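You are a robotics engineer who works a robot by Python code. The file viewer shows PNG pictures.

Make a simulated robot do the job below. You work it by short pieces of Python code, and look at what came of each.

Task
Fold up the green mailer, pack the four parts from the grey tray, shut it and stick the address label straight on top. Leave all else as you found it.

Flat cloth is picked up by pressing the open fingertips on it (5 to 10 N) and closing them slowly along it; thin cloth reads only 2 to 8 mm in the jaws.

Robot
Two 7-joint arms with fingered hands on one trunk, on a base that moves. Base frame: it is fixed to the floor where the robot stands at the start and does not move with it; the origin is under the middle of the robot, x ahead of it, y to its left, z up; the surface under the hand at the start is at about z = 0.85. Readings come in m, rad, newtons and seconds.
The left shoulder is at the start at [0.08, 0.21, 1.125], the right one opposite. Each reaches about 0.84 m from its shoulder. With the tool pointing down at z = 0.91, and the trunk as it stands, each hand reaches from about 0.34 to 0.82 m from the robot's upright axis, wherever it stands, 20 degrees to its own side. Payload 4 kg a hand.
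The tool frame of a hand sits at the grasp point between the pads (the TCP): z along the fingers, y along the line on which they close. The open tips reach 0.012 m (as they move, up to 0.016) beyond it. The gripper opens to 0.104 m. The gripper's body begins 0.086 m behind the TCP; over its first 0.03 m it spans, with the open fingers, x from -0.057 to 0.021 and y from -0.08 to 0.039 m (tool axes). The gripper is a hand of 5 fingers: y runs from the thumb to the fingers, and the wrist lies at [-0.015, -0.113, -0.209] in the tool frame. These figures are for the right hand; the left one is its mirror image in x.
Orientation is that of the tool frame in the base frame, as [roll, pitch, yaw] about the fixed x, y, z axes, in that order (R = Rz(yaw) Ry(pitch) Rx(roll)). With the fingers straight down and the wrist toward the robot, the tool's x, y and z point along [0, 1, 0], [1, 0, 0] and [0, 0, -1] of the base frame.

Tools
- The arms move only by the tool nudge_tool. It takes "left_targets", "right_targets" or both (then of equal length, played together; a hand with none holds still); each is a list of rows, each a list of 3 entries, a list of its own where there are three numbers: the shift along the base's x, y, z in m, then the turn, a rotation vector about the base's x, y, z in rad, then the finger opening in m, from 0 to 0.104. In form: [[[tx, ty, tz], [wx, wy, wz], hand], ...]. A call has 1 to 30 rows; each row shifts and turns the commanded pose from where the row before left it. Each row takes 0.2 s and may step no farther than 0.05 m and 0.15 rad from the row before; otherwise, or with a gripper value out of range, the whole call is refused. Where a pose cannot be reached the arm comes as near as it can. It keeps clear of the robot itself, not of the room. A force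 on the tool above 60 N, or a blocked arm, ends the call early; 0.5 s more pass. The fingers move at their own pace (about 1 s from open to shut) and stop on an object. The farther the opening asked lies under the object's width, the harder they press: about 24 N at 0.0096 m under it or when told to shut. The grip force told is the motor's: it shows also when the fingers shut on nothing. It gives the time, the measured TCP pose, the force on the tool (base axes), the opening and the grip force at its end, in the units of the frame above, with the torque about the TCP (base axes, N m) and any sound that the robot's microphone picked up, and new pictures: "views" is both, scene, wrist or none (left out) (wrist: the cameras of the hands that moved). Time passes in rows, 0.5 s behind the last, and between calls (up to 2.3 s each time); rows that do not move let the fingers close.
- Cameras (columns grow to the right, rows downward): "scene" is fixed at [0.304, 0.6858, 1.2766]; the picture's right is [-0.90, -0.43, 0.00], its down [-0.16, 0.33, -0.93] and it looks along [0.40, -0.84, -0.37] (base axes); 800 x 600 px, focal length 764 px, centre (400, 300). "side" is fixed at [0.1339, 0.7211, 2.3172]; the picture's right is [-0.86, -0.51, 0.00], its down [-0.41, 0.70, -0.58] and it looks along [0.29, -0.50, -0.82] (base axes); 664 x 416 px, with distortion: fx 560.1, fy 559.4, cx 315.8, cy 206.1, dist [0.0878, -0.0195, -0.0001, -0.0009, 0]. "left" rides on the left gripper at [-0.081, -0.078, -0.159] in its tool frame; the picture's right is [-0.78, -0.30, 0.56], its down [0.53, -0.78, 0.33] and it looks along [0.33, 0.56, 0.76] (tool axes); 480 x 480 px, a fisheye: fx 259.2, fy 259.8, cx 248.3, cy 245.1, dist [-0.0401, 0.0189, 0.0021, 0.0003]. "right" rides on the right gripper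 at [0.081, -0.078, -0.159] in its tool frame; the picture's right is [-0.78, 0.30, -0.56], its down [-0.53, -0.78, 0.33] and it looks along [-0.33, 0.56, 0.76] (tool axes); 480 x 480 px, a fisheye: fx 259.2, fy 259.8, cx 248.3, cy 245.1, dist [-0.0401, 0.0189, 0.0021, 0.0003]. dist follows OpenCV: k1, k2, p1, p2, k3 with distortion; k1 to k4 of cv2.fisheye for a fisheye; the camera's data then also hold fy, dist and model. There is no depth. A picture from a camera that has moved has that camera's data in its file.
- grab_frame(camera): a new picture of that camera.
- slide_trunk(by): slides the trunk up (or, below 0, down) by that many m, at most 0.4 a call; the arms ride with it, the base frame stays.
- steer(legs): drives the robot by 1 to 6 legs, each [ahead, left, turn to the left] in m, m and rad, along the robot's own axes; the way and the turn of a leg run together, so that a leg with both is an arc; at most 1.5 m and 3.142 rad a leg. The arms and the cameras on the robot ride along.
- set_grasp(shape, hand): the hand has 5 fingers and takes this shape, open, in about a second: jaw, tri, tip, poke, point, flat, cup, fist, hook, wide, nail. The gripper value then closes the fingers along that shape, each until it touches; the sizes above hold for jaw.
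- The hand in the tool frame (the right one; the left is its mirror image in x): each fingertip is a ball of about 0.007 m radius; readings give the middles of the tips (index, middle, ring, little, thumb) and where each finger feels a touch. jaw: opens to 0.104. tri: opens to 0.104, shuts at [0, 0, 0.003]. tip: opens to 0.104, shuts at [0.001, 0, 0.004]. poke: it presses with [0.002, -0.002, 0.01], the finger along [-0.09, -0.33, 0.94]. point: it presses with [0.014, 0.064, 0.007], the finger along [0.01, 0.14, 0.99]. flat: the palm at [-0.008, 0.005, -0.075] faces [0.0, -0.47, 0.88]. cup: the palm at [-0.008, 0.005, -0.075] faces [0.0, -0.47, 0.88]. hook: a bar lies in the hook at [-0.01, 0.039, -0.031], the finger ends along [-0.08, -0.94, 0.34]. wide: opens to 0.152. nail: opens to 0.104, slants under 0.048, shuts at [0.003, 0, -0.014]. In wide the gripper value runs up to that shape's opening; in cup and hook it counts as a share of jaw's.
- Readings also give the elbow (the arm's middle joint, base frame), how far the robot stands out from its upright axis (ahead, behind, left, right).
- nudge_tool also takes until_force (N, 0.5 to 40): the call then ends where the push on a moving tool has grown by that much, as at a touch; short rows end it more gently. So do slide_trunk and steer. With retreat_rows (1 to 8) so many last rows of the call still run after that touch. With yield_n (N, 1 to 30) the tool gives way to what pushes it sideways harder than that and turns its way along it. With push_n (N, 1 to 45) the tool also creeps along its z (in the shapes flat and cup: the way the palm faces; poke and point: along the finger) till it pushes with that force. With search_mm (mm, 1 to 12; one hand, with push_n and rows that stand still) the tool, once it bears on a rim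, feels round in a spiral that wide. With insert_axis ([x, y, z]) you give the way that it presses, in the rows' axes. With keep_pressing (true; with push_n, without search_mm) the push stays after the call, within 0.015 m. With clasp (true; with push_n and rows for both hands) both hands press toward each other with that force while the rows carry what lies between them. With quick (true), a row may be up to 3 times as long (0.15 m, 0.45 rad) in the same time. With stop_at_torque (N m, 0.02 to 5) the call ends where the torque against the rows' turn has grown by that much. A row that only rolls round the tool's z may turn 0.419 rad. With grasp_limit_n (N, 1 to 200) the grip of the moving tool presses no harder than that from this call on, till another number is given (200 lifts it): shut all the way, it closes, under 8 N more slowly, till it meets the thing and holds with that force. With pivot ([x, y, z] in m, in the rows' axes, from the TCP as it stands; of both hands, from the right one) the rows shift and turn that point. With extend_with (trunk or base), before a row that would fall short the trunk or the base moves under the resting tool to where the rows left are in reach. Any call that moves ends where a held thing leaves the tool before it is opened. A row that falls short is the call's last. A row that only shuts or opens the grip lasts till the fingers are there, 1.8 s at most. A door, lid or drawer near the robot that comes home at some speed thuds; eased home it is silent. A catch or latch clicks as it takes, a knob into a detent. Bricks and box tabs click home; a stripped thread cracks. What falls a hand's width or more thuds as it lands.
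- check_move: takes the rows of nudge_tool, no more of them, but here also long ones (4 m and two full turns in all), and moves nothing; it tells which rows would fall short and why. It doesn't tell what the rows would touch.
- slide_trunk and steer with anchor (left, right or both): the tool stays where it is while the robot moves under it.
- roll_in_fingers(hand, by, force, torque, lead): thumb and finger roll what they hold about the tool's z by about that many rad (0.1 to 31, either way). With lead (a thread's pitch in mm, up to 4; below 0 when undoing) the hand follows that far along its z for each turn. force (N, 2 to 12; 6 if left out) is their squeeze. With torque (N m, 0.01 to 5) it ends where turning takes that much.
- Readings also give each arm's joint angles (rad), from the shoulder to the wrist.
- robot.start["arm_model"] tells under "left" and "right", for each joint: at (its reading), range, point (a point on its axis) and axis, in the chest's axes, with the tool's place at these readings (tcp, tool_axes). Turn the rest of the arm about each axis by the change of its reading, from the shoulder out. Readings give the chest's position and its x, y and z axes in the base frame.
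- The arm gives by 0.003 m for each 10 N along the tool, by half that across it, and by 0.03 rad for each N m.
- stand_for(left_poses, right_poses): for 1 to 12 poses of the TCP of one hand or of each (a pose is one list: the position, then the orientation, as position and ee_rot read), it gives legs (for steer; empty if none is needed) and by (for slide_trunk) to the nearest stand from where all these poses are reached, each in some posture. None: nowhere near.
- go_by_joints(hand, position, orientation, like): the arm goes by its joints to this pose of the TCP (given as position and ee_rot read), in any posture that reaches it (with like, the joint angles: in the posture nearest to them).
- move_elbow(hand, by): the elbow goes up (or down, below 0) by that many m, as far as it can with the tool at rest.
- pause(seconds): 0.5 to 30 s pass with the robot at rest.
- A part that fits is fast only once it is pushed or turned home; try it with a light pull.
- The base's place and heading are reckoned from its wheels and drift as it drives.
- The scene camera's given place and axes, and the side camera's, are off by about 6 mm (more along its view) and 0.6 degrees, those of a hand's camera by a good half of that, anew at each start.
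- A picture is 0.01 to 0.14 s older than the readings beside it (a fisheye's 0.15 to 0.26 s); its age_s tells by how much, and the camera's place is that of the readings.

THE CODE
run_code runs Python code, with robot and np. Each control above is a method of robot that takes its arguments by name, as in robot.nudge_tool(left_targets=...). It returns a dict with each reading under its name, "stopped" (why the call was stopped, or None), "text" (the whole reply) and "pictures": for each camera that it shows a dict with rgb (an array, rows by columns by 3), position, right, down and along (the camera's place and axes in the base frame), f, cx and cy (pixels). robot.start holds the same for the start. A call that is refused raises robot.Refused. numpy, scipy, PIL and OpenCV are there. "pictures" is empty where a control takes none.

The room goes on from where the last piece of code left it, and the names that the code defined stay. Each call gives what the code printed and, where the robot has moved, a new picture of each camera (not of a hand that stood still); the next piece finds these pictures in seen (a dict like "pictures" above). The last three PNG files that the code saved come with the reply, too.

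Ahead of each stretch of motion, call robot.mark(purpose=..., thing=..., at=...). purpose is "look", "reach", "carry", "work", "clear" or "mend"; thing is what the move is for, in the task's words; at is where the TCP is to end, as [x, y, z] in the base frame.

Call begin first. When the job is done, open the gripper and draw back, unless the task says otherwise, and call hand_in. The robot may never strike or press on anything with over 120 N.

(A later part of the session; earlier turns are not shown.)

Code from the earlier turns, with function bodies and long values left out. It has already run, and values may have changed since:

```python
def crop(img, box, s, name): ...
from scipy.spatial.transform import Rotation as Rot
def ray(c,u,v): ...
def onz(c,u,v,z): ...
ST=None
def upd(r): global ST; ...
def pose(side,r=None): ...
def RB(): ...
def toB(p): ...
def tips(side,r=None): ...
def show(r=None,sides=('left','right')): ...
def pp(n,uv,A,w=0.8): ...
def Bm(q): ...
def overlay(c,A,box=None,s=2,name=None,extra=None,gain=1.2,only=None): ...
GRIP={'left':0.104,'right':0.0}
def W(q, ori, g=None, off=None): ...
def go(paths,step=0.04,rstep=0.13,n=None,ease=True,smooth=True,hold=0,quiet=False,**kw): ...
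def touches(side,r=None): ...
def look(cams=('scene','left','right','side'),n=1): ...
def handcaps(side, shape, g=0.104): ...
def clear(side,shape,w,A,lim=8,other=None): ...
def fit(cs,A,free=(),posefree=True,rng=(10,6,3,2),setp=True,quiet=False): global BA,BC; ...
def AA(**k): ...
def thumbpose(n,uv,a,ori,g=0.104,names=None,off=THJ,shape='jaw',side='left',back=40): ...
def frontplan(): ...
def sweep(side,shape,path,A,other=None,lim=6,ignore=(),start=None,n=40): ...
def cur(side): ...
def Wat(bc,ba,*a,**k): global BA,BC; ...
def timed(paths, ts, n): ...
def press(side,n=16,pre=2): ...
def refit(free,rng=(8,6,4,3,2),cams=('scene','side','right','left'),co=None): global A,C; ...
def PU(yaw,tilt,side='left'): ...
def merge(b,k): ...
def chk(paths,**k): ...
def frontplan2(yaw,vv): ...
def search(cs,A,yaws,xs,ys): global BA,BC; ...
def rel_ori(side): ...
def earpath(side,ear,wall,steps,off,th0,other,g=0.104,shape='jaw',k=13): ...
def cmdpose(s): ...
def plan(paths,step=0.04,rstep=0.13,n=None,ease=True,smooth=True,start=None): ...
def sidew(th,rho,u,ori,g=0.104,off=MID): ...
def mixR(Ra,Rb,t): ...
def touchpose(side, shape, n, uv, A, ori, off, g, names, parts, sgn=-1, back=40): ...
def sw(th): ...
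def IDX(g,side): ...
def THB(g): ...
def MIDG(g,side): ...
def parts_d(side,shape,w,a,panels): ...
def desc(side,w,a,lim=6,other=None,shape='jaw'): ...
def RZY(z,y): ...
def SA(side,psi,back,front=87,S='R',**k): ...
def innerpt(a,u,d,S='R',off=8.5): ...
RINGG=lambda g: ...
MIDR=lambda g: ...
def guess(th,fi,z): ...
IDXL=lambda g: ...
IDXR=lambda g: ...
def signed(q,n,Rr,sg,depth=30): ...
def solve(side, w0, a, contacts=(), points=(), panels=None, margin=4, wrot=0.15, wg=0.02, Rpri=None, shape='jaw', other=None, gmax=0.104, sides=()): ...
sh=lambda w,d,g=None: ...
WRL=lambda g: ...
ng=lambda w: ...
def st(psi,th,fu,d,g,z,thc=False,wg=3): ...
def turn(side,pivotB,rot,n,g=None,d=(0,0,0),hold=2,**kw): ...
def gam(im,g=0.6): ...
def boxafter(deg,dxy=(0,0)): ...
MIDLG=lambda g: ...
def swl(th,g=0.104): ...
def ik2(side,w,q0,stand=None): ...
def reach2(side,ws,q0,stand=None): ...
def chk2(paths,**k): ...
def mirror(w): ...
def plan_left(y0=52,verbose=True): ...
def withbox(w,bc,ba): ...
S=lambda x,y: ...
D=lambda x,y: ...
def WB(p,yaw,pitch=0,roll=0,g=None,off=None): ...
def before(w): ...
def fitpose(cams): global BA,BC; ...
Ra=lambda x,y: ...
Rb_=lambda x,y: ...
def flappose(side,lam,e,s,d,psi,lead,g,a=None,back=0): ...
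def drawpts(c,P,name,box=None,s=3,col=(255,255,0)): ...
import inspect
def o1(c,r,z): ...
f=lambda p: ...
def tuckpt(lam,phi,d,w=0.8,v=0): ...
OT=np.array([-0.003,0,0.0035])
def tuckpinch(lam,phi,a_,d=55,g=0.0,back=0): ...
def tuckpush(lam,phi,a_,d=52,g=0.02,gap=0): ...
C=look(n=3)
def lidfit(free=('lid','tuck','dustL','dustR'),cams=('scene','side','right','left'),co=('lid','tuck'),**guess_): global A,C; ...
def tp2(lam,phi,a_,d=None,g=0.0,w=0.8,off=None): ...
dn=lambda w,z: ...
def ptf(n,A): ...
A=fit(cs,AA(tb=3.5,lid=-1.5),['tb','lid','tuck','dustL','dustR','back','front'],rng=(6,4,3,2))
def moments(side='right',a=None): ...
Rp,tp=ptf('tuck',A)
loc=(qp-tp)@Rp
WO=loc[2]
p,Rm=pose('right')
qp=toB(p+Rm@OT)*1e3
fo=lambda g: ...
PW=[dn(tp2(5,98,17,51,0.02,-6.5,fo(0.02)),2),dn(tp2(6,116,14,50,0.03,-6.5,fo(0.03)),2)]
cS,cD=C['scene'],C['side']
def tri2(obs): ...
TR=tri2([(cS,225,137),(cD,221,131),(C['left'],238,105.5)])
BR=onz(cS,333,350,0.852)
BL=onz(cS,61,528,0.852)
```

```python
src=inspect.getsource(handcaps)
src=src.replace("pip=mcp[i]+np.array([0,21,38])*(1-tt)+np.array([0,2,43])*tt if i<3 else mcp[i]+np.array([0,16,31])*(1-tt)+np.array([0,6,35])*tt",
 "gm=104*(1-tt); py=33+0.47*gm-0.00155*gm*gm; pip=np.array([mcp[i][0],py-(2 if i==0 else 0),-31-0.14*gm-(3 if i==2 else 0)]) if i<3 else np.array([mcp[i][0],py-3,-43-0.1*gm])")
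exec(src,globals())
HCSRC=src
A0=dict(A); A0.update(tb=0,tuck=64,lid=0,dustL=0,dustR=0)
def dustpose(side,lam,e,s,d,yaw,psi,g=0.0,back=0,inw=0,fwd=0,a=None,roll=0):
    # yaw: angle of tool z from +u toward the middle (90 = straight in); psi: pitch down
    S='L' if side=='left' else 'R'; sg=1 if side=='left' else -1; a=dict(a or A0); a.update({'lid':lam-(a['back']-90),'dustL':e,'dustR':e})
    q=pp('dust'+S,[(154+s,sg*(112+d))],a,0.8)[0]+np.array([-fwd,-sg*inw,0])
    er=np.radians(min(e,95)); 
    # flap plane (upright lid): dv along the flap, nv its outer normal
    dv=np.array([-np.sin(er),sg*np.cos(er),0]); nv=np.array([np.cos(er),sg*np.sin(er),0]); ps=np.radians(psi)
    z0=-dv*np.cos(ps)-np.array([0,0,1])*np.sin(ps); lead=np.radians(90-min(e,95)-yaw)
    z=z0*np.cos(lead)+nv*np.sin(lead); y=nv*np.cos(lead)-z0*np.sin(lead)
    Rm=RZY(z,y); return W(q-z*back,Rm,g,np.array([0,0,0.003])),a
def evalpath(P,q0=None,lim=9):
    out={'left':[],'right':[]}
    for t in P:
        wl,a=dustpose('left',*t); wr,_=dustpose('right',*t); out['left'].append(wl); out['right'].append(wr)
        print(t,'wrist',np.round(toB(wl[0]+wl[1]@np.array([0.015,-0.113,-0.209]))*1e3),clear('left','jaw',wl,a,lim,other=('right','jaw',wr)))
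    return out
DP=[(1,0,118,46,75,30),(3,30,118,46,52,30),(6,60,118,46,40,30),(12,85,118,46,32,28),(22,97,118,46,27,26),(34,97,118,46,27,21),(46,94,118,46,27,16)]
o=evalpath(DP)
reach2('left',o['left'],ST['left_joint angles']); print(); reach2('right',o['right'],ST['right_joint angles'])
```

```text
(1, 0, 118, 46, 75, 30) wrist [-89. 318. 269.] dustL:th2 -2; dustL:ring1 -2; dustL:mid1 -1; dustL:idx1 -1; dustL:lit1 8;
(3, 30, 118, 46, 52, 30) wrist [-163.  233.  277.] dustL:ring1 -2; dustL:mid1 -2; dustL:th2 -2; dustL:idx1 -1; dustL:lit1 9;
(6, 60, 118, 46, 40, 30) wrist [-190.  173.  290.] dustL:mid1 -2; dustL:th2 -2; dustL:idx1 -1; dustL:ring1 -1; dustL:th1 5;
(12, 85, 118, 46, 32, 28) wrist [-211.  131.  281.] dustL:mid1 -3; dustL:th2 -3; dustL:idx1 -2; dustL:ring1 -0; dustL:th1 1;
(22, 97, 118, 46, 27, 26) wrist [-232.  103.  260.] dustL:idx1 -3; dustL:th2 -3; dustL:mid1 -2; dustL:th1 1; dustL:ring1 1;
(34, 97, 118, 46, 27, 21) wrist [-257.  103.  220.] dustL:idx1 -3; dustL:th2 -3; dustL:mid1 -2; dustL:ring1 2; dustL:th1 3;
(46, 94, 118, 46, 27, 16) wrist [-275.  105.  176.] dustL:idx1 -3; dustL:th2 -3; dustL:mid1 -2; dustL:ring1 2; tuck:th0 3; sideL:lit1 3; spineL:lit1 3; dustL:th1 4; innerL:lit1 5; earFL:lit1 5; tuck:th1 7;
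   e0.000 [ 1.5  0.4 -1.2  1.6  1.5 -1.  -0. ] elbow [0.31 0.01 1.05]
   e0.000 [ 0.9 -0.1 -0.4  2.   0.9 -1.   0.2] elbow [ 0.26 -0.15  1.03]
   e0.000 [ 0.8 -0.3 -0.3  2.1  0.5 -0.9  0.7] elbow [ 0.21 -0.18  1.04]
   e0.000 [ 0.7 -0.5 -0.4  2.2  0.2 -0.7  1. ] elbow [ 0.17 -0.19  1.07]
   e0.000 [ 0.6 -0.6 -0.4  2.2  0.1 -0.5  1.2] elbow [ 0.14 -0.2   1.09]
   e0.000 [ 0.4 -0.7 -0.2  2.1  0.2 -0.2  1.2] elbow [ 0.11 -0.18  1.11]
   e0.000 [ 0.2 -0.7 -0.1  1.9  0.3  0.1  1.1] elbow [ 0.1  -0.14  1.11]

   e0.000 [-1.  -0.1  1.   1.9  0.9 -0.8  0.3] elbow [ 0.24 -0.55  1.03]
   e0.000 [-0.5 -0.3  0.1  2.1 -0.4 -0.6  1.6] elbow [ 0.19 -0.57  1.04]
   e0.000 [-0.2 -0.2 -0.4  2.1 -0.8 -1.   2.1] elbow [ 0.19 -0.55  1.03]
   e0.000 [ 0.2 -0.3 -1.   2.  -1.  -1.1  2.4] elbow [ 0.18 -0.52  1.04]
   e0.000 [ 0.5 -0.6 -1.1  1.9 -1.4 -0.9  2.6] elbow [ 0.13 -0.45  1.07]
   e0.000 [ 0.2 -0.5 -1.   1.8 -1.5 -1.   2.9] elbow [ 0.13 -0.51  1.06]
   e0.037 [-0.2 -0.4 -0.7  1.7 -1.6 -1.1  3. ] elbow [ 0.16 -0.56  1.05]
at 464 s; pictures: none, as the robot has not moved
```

```python
p,Rm=pose('right')
def rot_(w,rv,d=(0,0,0),g=None): return (w[0]+RB()@np.array(d)*1e-3,Rot.from_rotvec(RB()@np.radians(rv)).as_matrix()@w[1],w[2] if g is None else g)
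c0=cur('right')
REL=[rot_(c0,(0,3,0),(-10,0,24),0.04),rot_(c0,(0,8,0),(-38,-5,52),0.05)]
HR=dustpose('right',1,0,118,46,75,30,0.06,50)[0]; HL=dustpose('left',1,0,118,46,75,30,0.06,50)[0]
M1_=(Bm((-45,-110,245)),mixR(REL[-1][1],HR[1],0.4),0.055); M2_=(Bm((15,-205,228)),mixR(REL[-1][1],HR[1],0.8),0.06)
TRR=REL+[M1_,M2_,HR]
sweep('right','jaw',TRR[1:],A0,lim=20,start=REL[0])
sweep('left','jaw',[HL],A0,lim=20)
def rowsfor(paths):
    out={}
    for s,ws in paths.items():
        L=[cur(s)]+list(ws); out[s+'_targets']=[[list(map(float,b[0]-a[0])),list(map(float,Rot.from_matrix(b[1]@a[1].T).as_rotvec())),float(b[2] if b[2] is not None else 0)] for a,b in zip(L[:-1],L[1:])]
    return out
def chk3(paths):
    t=robot.check_move(**rowsfor(paths))['text']; print('\n'.join(l for l in t.split('\n') if not re.match(r'^(left|right)_|^clock|^chest|^trunk|^robot|^stands',l))[:1500])
import re
cl=cur('left')
chk3({'left':[cl,cl,cl,HL,HL]+o['left'],'right':TRR+o['right']})
```

```text
sweep right [('tuck:ring1', (9.0, 0.05)), ('tuck:mid1', (9.0, 0.05)), ('tuck:idx1', (11.0, 0.05)), ('tuck:lit1', (17.0, 0.03))]
sweep left []
right hand would fall short: row 12 (row 12: joint 7 at its end (1 is at the shoulder); short by 0.022 m and 0.07 rad; another posture of the arm reaches the last pose; with extend_with the robot looks for a place from which the rows are in reach)
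left fingertips at the last pose, as now bent (base frame): [[0.64, -0.125, 0.976], [0.636, -0.124, 0.959], [0.629, -0.122, 0.945], [0.616, -0.113, 0.933], [0.603, -0.178, 0.979]]
right fingertips at the last pose, as now bent (base frame): [[0.604, -0.384, 0.975], [0.601, -0.386, 0.958], [0.592, -0.387, 0.944], [0.578, -0.392, 0.932], [0.587, -0.344, 0.976]]
at 464 s; pictures: scene, side
```

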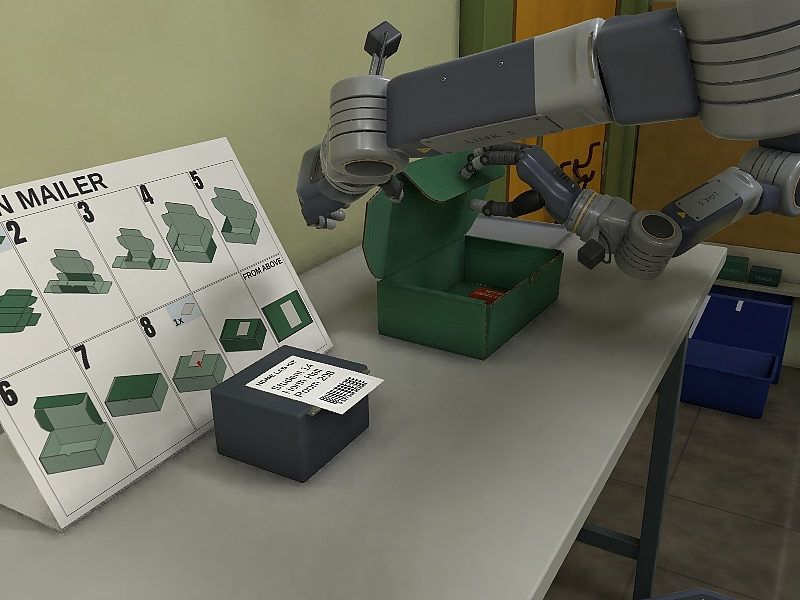

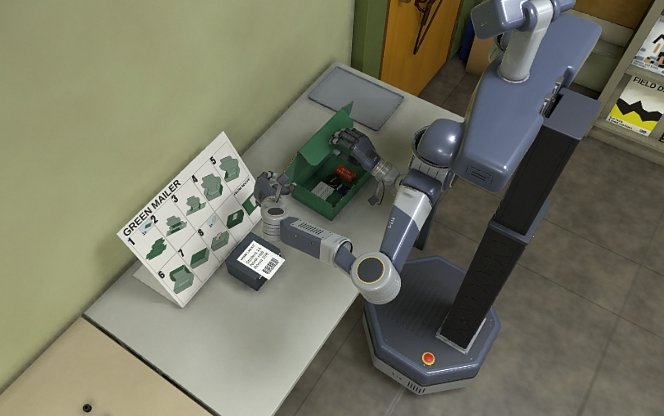

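```python
def chk4(paths):
    t=robot.check_move(**rowsfor(paths))['text']; return [l[:260] for l in t.split('\n') if 'short' in l or 'every row' in l]
for yaw,psi in ((27,24),(27,32),(33,20),(33,26),(38,20),(38,26)):
    DP=[(1,0,118,46,75,30),(3,30,118,46,52,30),(6,60,118,46,42,30),(12,85,118,46,max(yaw,34),30),(22,97,118,46,yaw,30),(34,97,118,46,yaw,(30+psi)/2),(46,94,118,46,yaw,psi)]
    o={s:[dustpose(s,*t)[0] for t in DP] for s in ('left','right')}
    wl,a=dustpose('left',*DP[-1])
    print(yaw,psi,chk4({'left':[cl,cl,cl,HL,HL]+o['left'],'right':TRR+o['right']}),clear('left','jaw',wl,a,8))
```

```text
27 24 ['every row is in reach'] tuck:th0 -4; dustL:idx1 -3; dustL:th2 -3; dustL:mid1 -2; tuck:th1 1; dustL:ring1 2; dustL:th1 4; sideL:lit1 6; spineL:lit1 6; innerL:lit1 8; earFL:lit1 8;
27 32 ['every row is in reach'] tuck:th0 -8; tuck:th1 -4; dustL:idx1 -3; dustL:th2 -3; dustL:mid1 -2; dustL:ring1 3; dustL:th1 4;
33 20 ['right hand would fall short: row 12 (row 12: joint 7 at its end (1 is at the shoulder); short by 0.006 m and 0.017 rad; another posture of the arm reaches the last pose; with extend_with the robot looks for a place from which the rows are in reach)'] dustL:th2 -4; dustL:idx1 -3; dustL:mid1 -3; dustL:ring1 2; dustL:th1 3; tuck:th0 4; sideL:lit1 4; spineL:lit1 4; earFL:lit1 6; innerL:lit1 6; tuck:th1 7;
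33 26 ['every row is in reach'] dustL:th2 -4; dustL:idx1 -3; dustL:mid1 -3; tuck:th0 -0; dustL:ring1 2; tuck:th1 3; dustL:th1 4; sideL:lit1 6; spineL:lit1 7; innerL:lit1 8;
38 20 ['every row is in reach'] dustL:th2 -5; dustL:idx1 -4; dustL:mid1 -3; dustL:ring1 1; dustL:th1 3; sideL:lit1 4; spineL:lit1 4; earFL:lit1 6; innerL:lit1 6; tuck:th0 7;
38 26 ['every row is in reach'] dustL:th2 -5; dustL:idx1 -4; dustL:mid1 -3; dustL:ring1 2; dustL:th1 3; tuck:th0 4; sideL:lit1 6; spineL:lit1 6; tuck:th1 7; innerL:lit1 8; earFL:lit1 8;
at 464 s; pictures: scene, side
```

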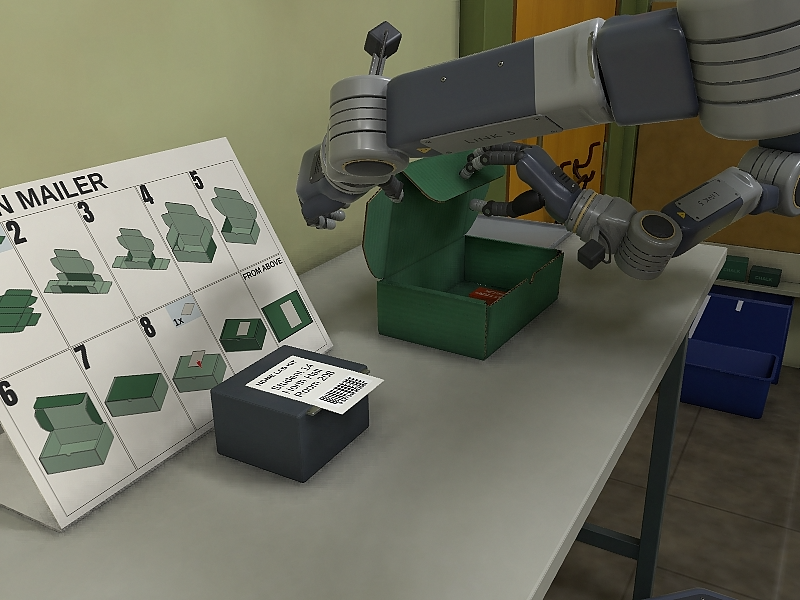

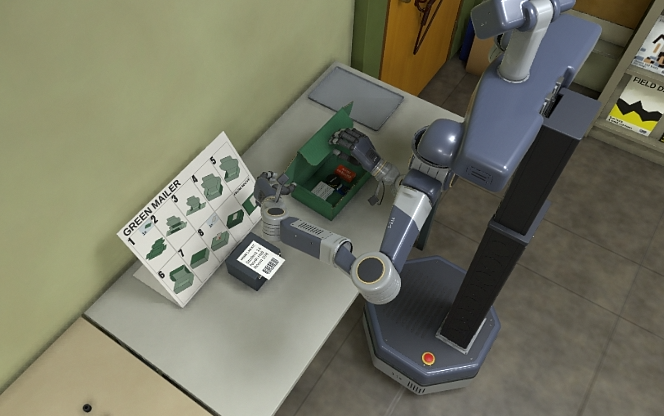

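```python
sweep('left','jaw',[HL],A,lim=20)
HRp=dustpose('right',1,0,116,46,75,30)[0]; HLp=dustpose('left',1,0,116,46,75,30)[0]
robot.mark(purpose='clear',thing='tuck flap of the mailer lid',at=[float(x) for x in REL[-1][0]])
r=go({'right':REL},n=5,ease=False,quiet=True); print(r['stopped'])
robot.mark(purpose='reach',thing='dust flaps of the mailer lid',at=[float(x) for x in HRp[0]])
r=go({'right':TRR[2:],'left':[HL]},step=0.038)
lidfit(free=('tb','back','front','lid','tuck','dustL','dustR'),co=('lid','tuck'),lid=0,tuck=64,tb=0)
overlay(C['left'],A,(200,130,480,460),3,'l.png',gain=1.5); overlay(C['right'],A,(0,130,280,460),3,'r.png',gain=1.5)
```

```text
sweep left []
None
t 470.3 stopped None chest z 1.3208
right jaw tcpB [  59.1 -203.2  218.3] F [0.1 0.  0. ] gap 0.0595 grip 0.0 idx [  95.5 -205.1  226.7] thumb [  24.8 -192.4  211.7] q [-1.65 -0.98  1.14  1.97  0.46 -0.23  1.56]
left jaw tcpB [ 61.6 203.1 219.2] F [-0.2  0.1  0.6] gap 0.0591 grip 0.0 idx [ 97.4 205.3 226.5] thumb [ 26.1 192.2 213. ] q [ 1.63  1.12 -1.78  1.57  2.4  -0.59 -0.31]
coarse [ 0.647  -0.2641] -6.63 {'lid': 0.0, 'tuck': 55.0}
fit n 1167 med 0.56 centre [ 0.6489 -0.2659] yaw -6.69 {'tb': 0.6, 'back': 85.7, 'front': 86.1, 'lid': 9.0, 'tuck': 56.7, 'dustL': 7.8, 'dustR': 4.3}
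lambda 4.7
at 470 s; pictures: scene, right, left, side, l.png, r.png
```

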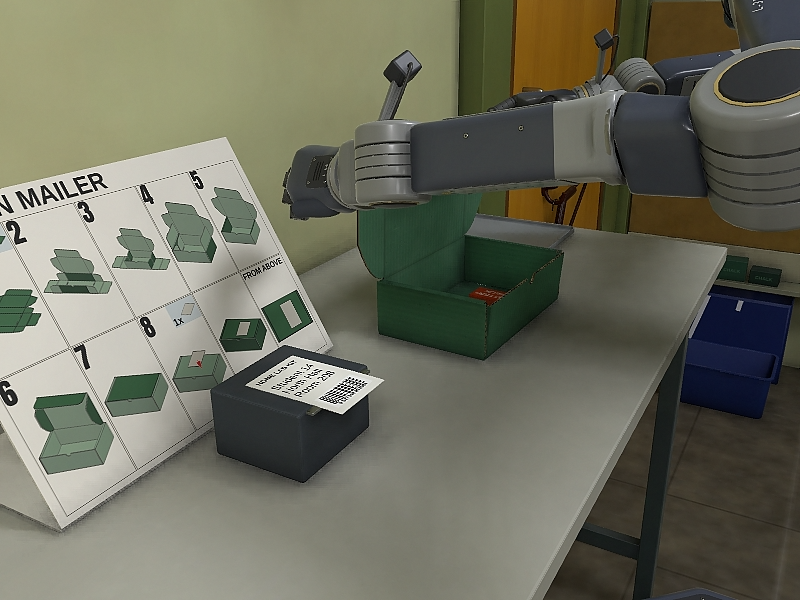

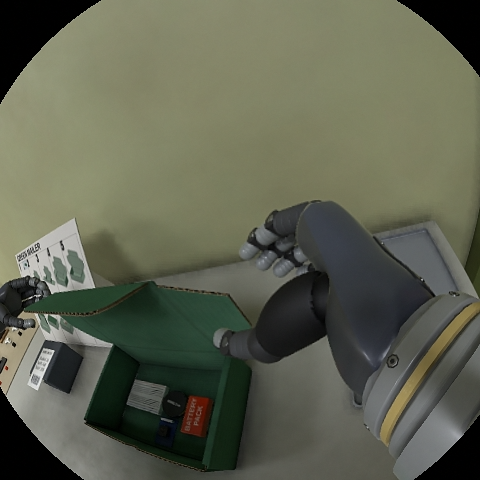

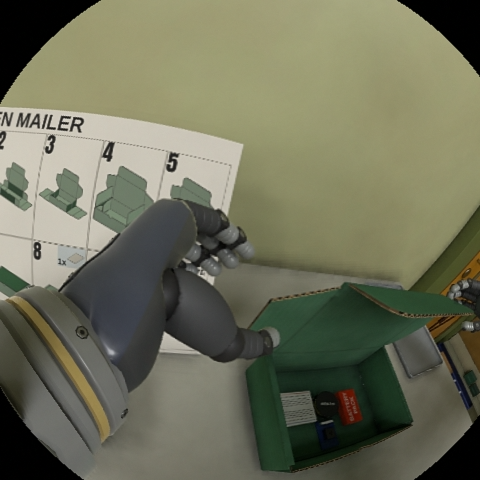

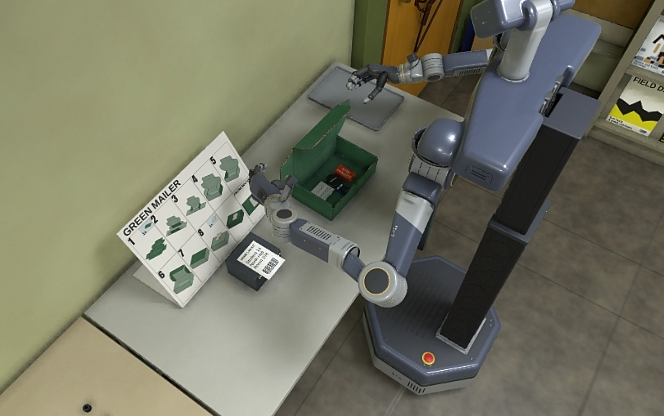

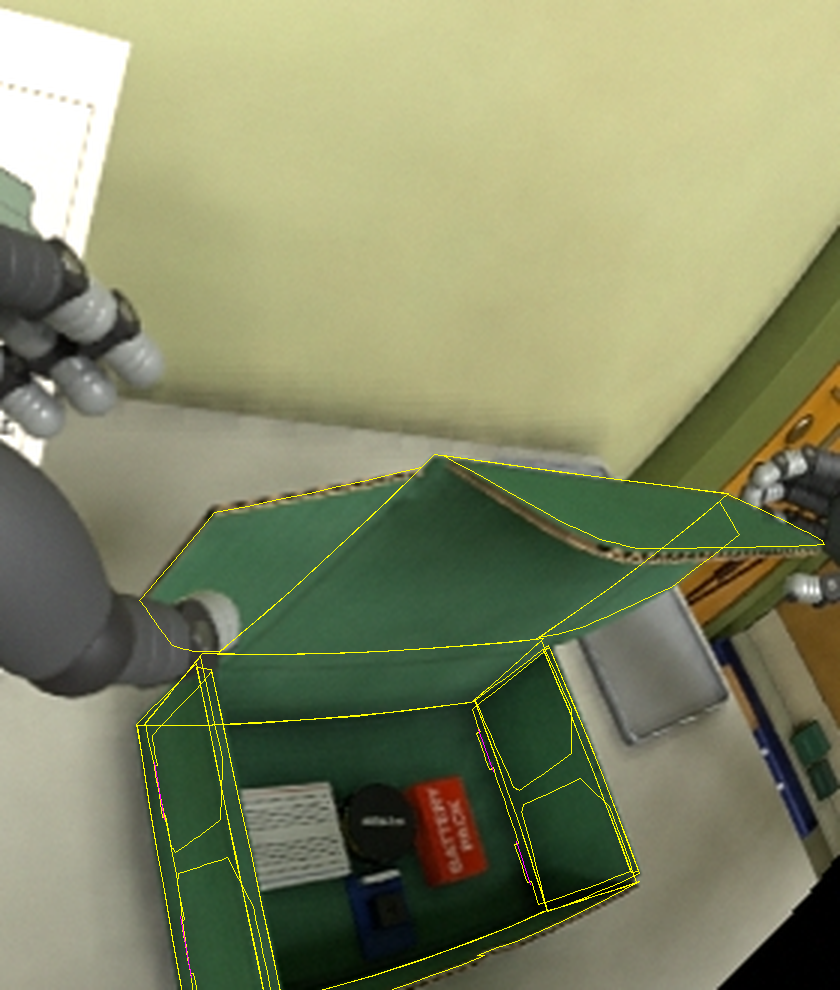

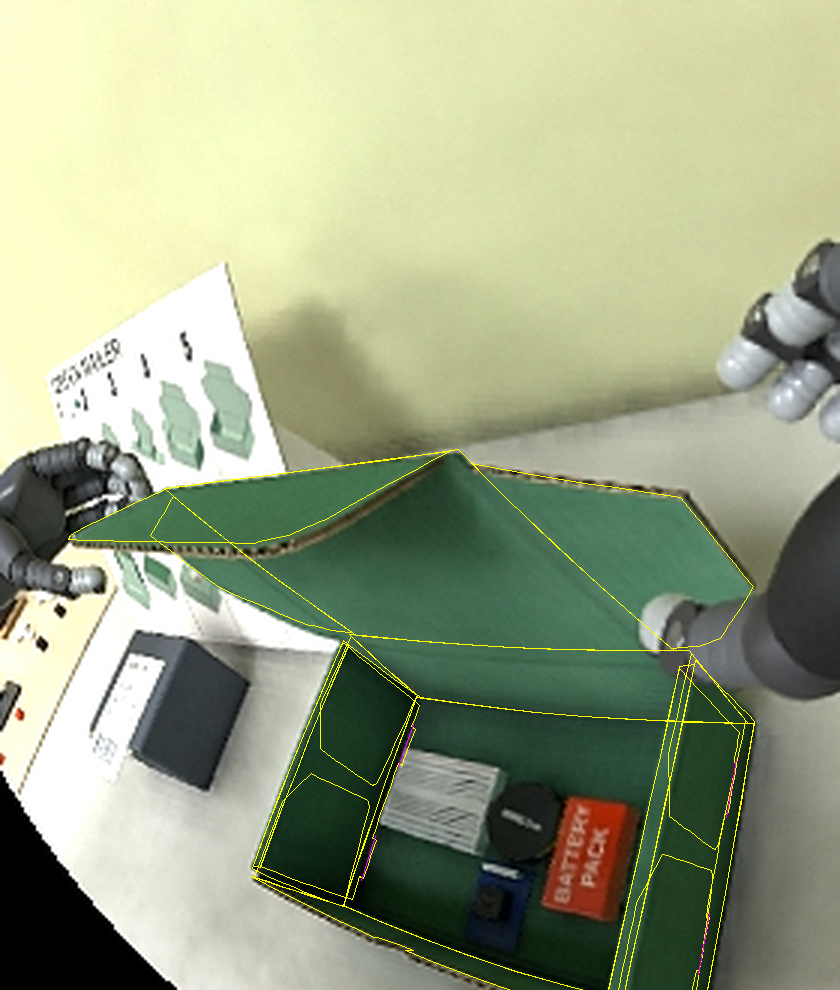

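```python
C=look(n=3); cs=[C[k] for k in ('scene','side','right','left')]
A['tb']=0
A=fit(cs,AA(tuck=60),['back','front','lid','tuck','dustL','dustR'],rng=(5,4,3,2))
print('lam',A['lid']+A['back']-90,'hinge',pp('lid',[(154,0)],A),'elbows',ST['left_elbow'],ST['right_elbow'])
overlay(C['scene'],A,(330,170,600,380),3.5,'s.png',gain=1.5)
overlay(C['side'],A,(270,90,400,230),7,'d.png',gain=1.3)
for s,S,sg in (('left','L',1),('right','R',-1)): print(s,np.round(pp('dust'+S,[(270,sg*158)],A)[0],1))
```

```text
fit n 1149 med 0.56 centre [ 0.6504 -0.2663] yaw -6.76 {'back': 85.2, 'front': 85.6, 'lid': 9.3, 'tuck': 56.2, 'dustL': 8.3, 'dustR': 4.5}
lam 4.5082191807446605 hinge [[85.3248  0.     75.5328]] elbows [0.2952, 0.1565, 1.1922] [0.2579, -0.7891, 1.162]
left [ 69.6 157.5 190.7]
right [  72.6 -157.9  190.9]
at 470 s; pictures: s.png, d.png
```

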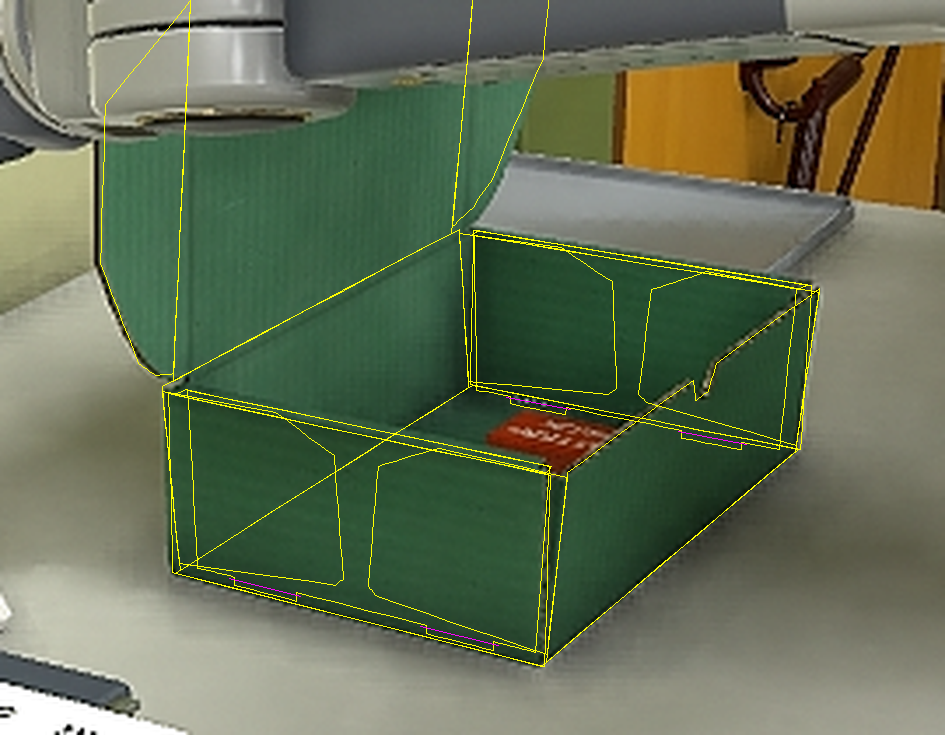

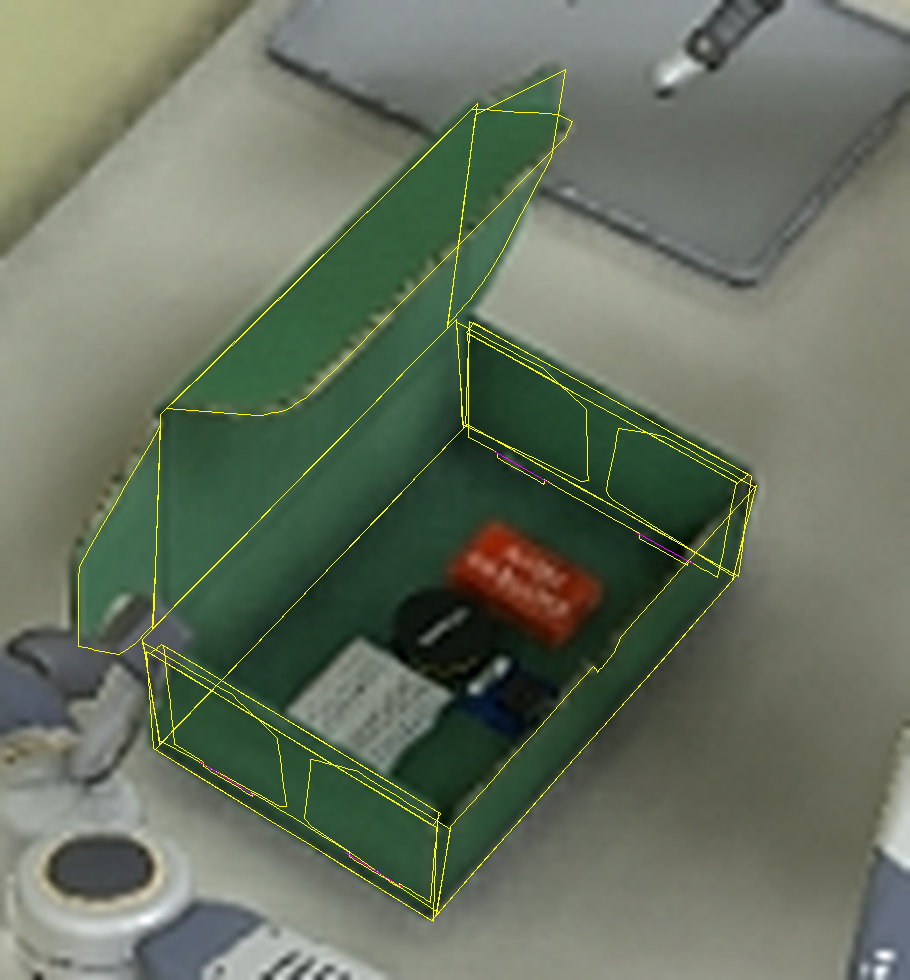

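```python
A=fit(cs,AA(back=89,lid=4.5),['front','lid','tuck','dustL','dustR'],rng=(5,4,3,2))
A0=dict(A); lam0=A['lid']+A['back']-90; print(lam0)
S0,DD=118,46
PIN={'left':dustpose('left',lam0,A['dustL']-1,S0,DD,74,30,0.026)[0],'right':dustpose('right',lam0,A['dustR']-1,S0,DD,74,30,0.026)[0]}
for s in PIN: print(s,np.round(toB(PIN[s][0])*1e3,1)); sweep(s,'jaw',[PIN[s]],A,lim=10)
DP=[(5,30,S0,DD,50,30),(7,60,S0,DD,40,30),(12,85,S0,DD,34,30),(22,98,S0,DD,33,30),(34,97,S0,DD,34,28),(46,94,S0,DD,35,26)]
o={s:[dustpose(s,*t)[0] for t in DP] for s in ('left','right')}
wl,a=dustpose('left',*DP[-1]); print(clear('left','jaw',wl,a,10))
res=chk4({s:[PIN[s]]+o[s] for s in PIN}); print(res)
```

```text
fit n 1110 med 0.51 centre [ 0.6502 -0.2661] yaw -6.71 {'front': 85.7, 'lid': 3.8, 'tuck': 57.8, 'dustL': 5.8, 'dustR': 2.4}
2.80961319825569
left [ 69.9 160.3 194.9]
sweep left []
right [  72.6 -160.5  195. ]
sweep right []
dustL:th2 -4; dustL:idx1 -3; dustL:mid1 -3; dustL:ring1 2; dustL:th1 3; tuck:th0 6; sideL:lit1 6; spineL:lit1 6; earFL:lit1 8; innerL:lit1 8; tuck:th1 9;
['every row is in reach']
at 470 s; pictures: scene, side
```

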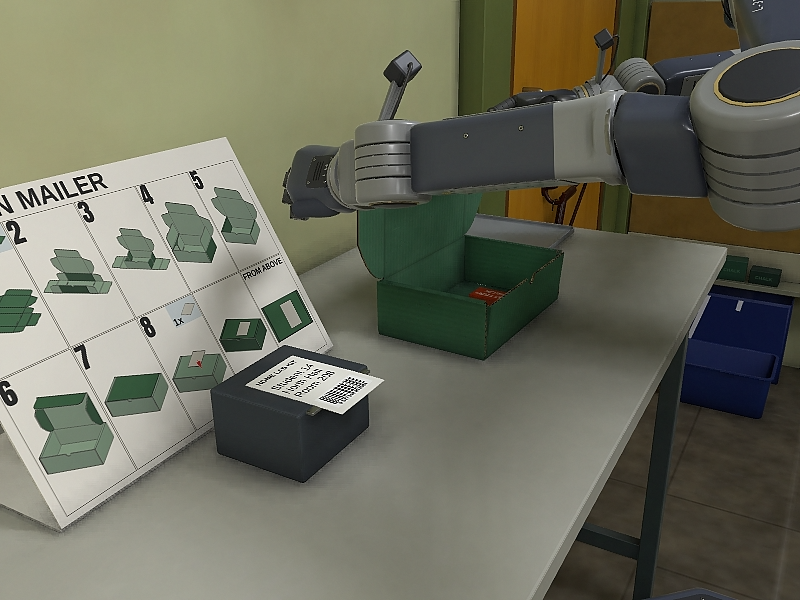

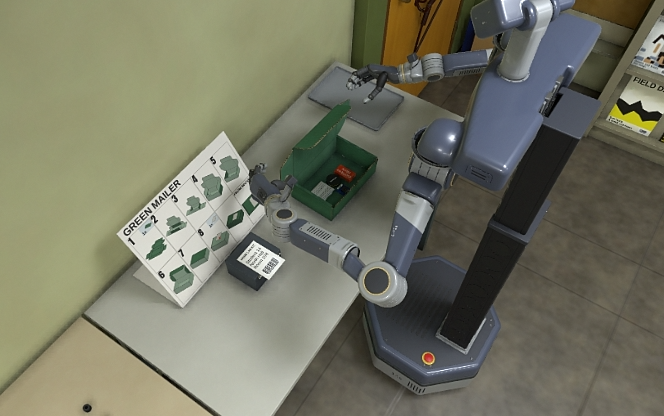

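```python
r=go({s:[PIN[s]] for s in PIN},n=5,quiet=True)
r=upd(robot.nudge_tool(left_targets=[[[0,0,0],[0,0,0],0.0]]*3,right_targets=[[[0,0,0],[0,0,0],0.0]]*3,grasp_limit_n=26)); GRIP['left']=GRIP['right']=0.0
show(r); touches('left'); touches('right')
lidfit(free=('lid','tuck','dustL','dustR'),co=None)
def where():
    out={}
    for s,S,sg in (('left','L',1),('right','R',-1)):
        T=toB(tips(s))*1e3; q=(T[4]+0.65*T[0]+0.35*T[1])/2; Rp,tp=ptf('dust'+S,A); loc=(q-tp)@Rp; out[s]=(loc[0]-154,sg*loc[1]-112,loc[2]); print(s,'pinch at',np.round(q,1),'s,d,w',np.round(out[s],1))
    return out
where()
overlay(C['left'],A,(170,170,480,480),3,'l.png',gain=1.5); overlay(C['right'],A,(0,170,310,480),3,'r.png',gain=1.5)
```

```text
t 474.1 stopped None chest z 1.321
left jaw tcpB [ 69.1 161.7 195.3] F [-0.3 -2.4 -0.5] gap 0.0 grip 24.0 idx [ 74.8 156.8 199. ] thumb [ 63.3 157.9 194.7] q [ 1.56  1.09 -1.88  1.62  2.36 -0.4  -0.26]
right jaw tcpB [  74.4 -159.8  195. ] F [-0.1  3.5  0.8] gap 0.0003 grip 24.0 idx [  79.7 -153.1  199.4] thumb [  67.2 -154.8  193.2] q [-1.74 -0.75  1.19  1.89  0.3  -0.33  1.56]
  > left_mean force: [0.08, -0.53, 0.1]
  > left_touch: [[-0.0063, 0.0009, 0.0043], [0.0106, -0.0005, 0.0023], [0.0282, -0.001, -0.0003], -, [0.0004, -0.0018, 0.003]]
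  > right_mean force: [0.24, 0.62, 0.18]
  > right_touch: [[0.007, 0.0004, 0.0038], [-0.0117, -0.0005, 0.0023], [-0.0282, -0.0018, -0.0003], -, [-0.0004, -0.0033, 0.0034]]
touch [[-0.0063, 0.0009, 0.0043], [0.0106, -0.0005, 0.0023], [0.0282, -0.001, -0.0003], None, [0.0004, -0.0018, 0.003]]
touch in box mm [array([ 71.3, 155.2, 198.8]), array([ 68.8, 164.9, 184.9]), array([ 66.9, 175.7, 170.9]), array([ 68.1, 159. , 193.3])]
touch [[0.007, 0.0004, 0.0038], [-0.0117, -0.0005, 0.0023], [-0.0282, -0.0018, -0.0003], None, [-0.0004, -0.0033, 0.0034]]
touch in box mm [array([  76. , -153.2,  199.3]), array([  74.4, -163.5,  183.7]), array([  72.2, -173.6,  170.5]), array([  72.2, -156.3,  192.6])]
fit n 920 med 0.51 centre [ 0.6487 -0.265 ] yaw -6.6 {'lid': 0.4, 'tuck': 60.4, 'dustL': 12.6, 'dustR': 10.8}
lambda -0.6
left pinch at [ 70.8 157.8 194.5] s,d,w [118.6  47.1   1.2]
right pinch at [  74.7 -157.   193.6] s,d,w [117.8  45.5  -1. ]
at 474 s; pictures: scene, right, left, side, l.png, r.png
```

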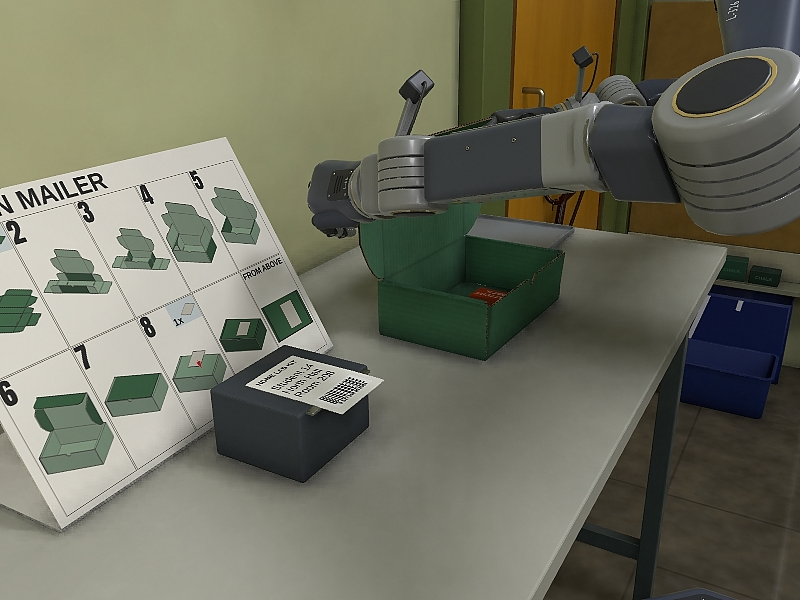

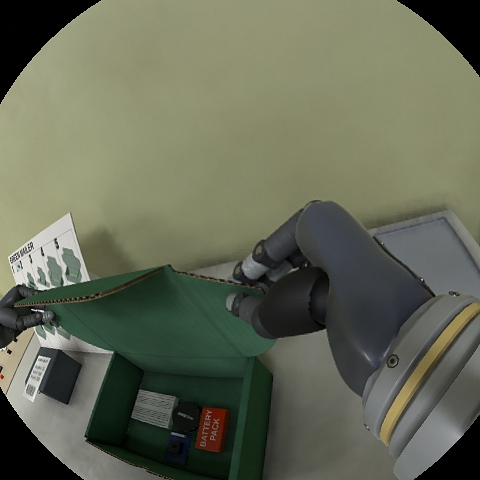

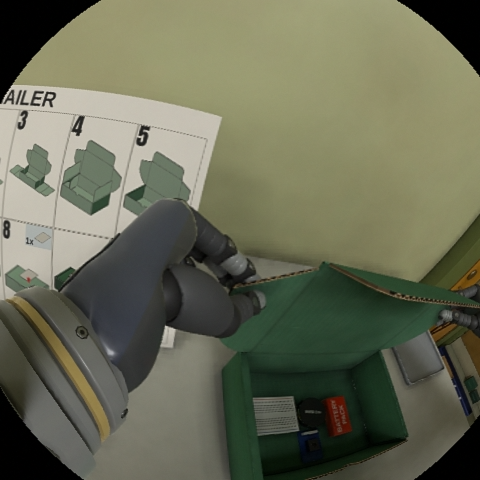

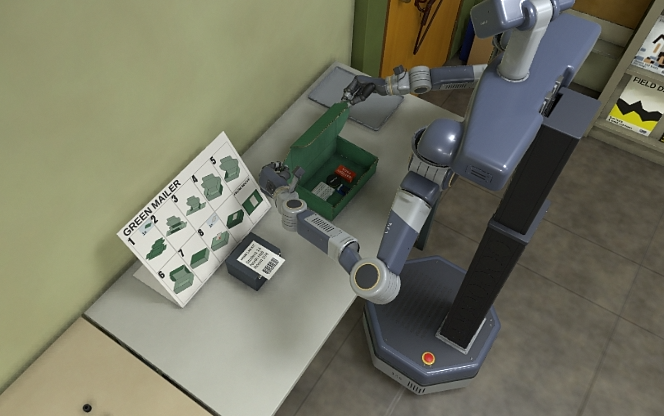

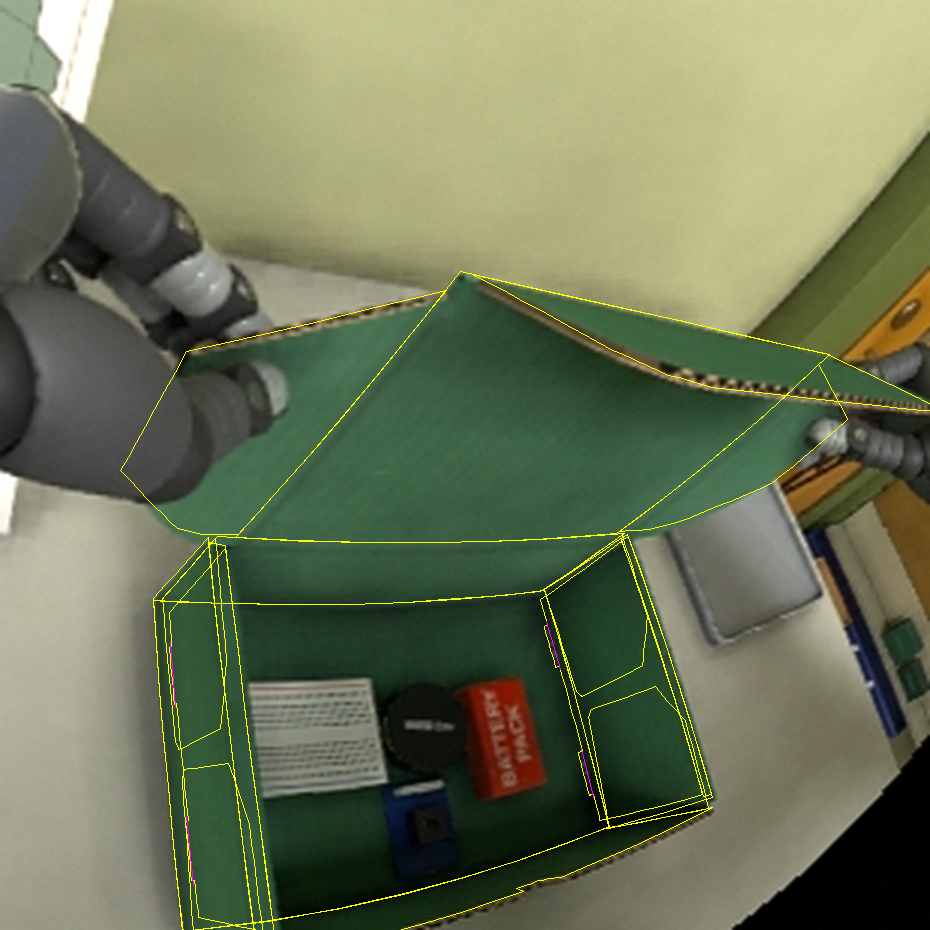

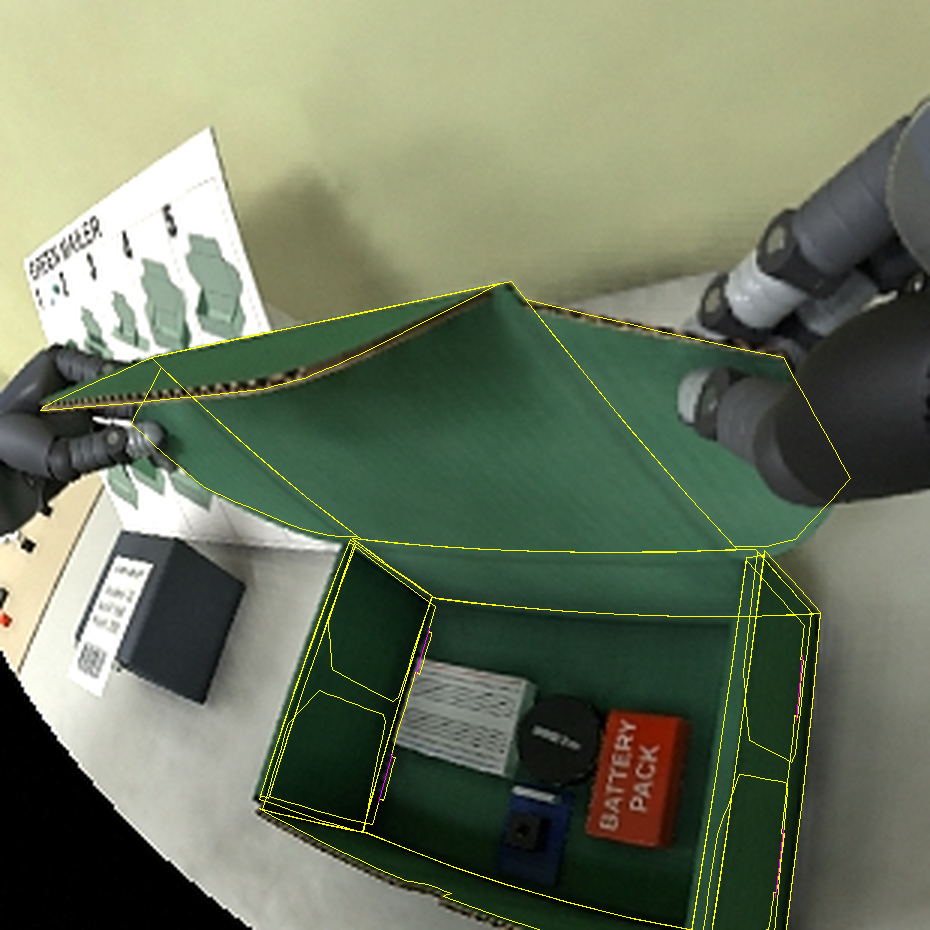

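```python
A0=dict(A); SD={'left':(118.6,47.1),'right':(117.8,45.5)}
def dp(lam,e,yaw,psi,inw=0,down=0.7,fwd=0,g=0.0):
    return {s:dn(dustpose(s,lam,e,*SD[s],yaw,psi,g,0,inw,fwd)[0],down) for s in ('left','right')}
def seq(L): return {s:[x[s] for x in L] for s in ('left','right')}
P1=seq([dp(2,28,54,30,2.5),dp(4,45,43,30,3),dp(6,62,37,30,2.5)])
robot.mark(purpose='work',thing='dust flaps of the mailer lid (fold them in)',at=[float(x) for x in dp(20,98,33,30)['right'][0]])
r=go(P1,n=10,hold=2); touches('left'); touches('right')
lidfit(free=('lid','tuck','dustL','dustR'),co=('lid','dustL','dustR'),lid=7,dustL=60,dustR=60); where()
overlay(C['left'],A,(170,170,480,480),3,'l.png',gain=1.5); overlay(C['right'],A,(0,170,310,480),3,'r.png',gain=1.5)
```

```text
t 476.6 stopped None chest z 1.3215
left jaw tcpB [ 25.1 136.6 192.5] F [0.2 3.7 3.7] gap 0.0 grip 24.1 idx [ 33.1 136.1 195.7] thumb [ 21.8 129.3 193.2] q [ 1.49  1.2  -2.31  2.16  2.71  0.91 -0.2 ]
right jaw tcpB [  26.1 -134.7  193.1] F [ 0.1 -3.   2. ] gap 0.0003 grip 24.5 idx [  34.  -133.5  196.7] thumb [  23.4 -125.5  191.8] q [-1.2  -0.17  0.38  2.04 -0.85 -1.2   2.29]
  > left_mean force: [0.15, 4.18, 3.45]
  > left_touch: [[-0.0069, 0.0006, 0.0039], [0.01, 0.0003, 0.0043], [0.028, -0.0007, 0.0008], -, [-0.0008, -0.0037, 0.0013]]
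  > right_mean force: [-0.54, -3.63, 2.6]
  > right_touch: [[0.007, -0.0003, 0.0051], [-0.0127, -0.0012, 0.004], [-0.0273, -0.0018, 0.0028], -, [-0.0001, -0.0044, 0.0024]]
touch [[-0.0069, 0.0006, 0.0039], [0.01, 0.0003, 0.0043], [0.028, -0.0007, 0.0008], None, [-0.0008, -0.0037, 0.0013]]
touch in box mm [array([ 31.1, 133.4, 196.5]), array([ 23.7, 137. , 181.7]), array([ 12.8, 142.3, 167.9]), array([ 24.2, 132.8, 192.8])]
touch [[0.007, -0.0003, 0.0051], [-0.0127, -0.0012, 0.004], [-0.0273, -0.0018, 0.0028], None, [-0.0001, -0.0044, 0.0024]]
touch in box mm [array([  32.5, -130.2,  196.7]), array([  22.6, -134.6,  180.2]), array([  15. , -138.2,  168.1]), array([  25.2, -129.9,  192.1])]
coarse [ 0.6487 -0.265 ] -6.6 {'lid': 4.0, 'dustL': 72.0, 'dustR': 69.0}
fit n 972 med 0.62 centre [ 0.6462 -0.2661] yaw -6.52 {'lid': 4.3, 'tuck': 61.9, 'dustL': 67.7, 'dustR': 70.2}
lambda 3.3
left pinch at [ 28.6 134.8 192.1] s,d,w [119.1  50.3  -3.3]
right pinch at [  29.3 -129.1  191.5] s,d,w [118.5  47.4  -0.3]
at 477 s; pictures: scene, right, left, side, l.png, r.png
```

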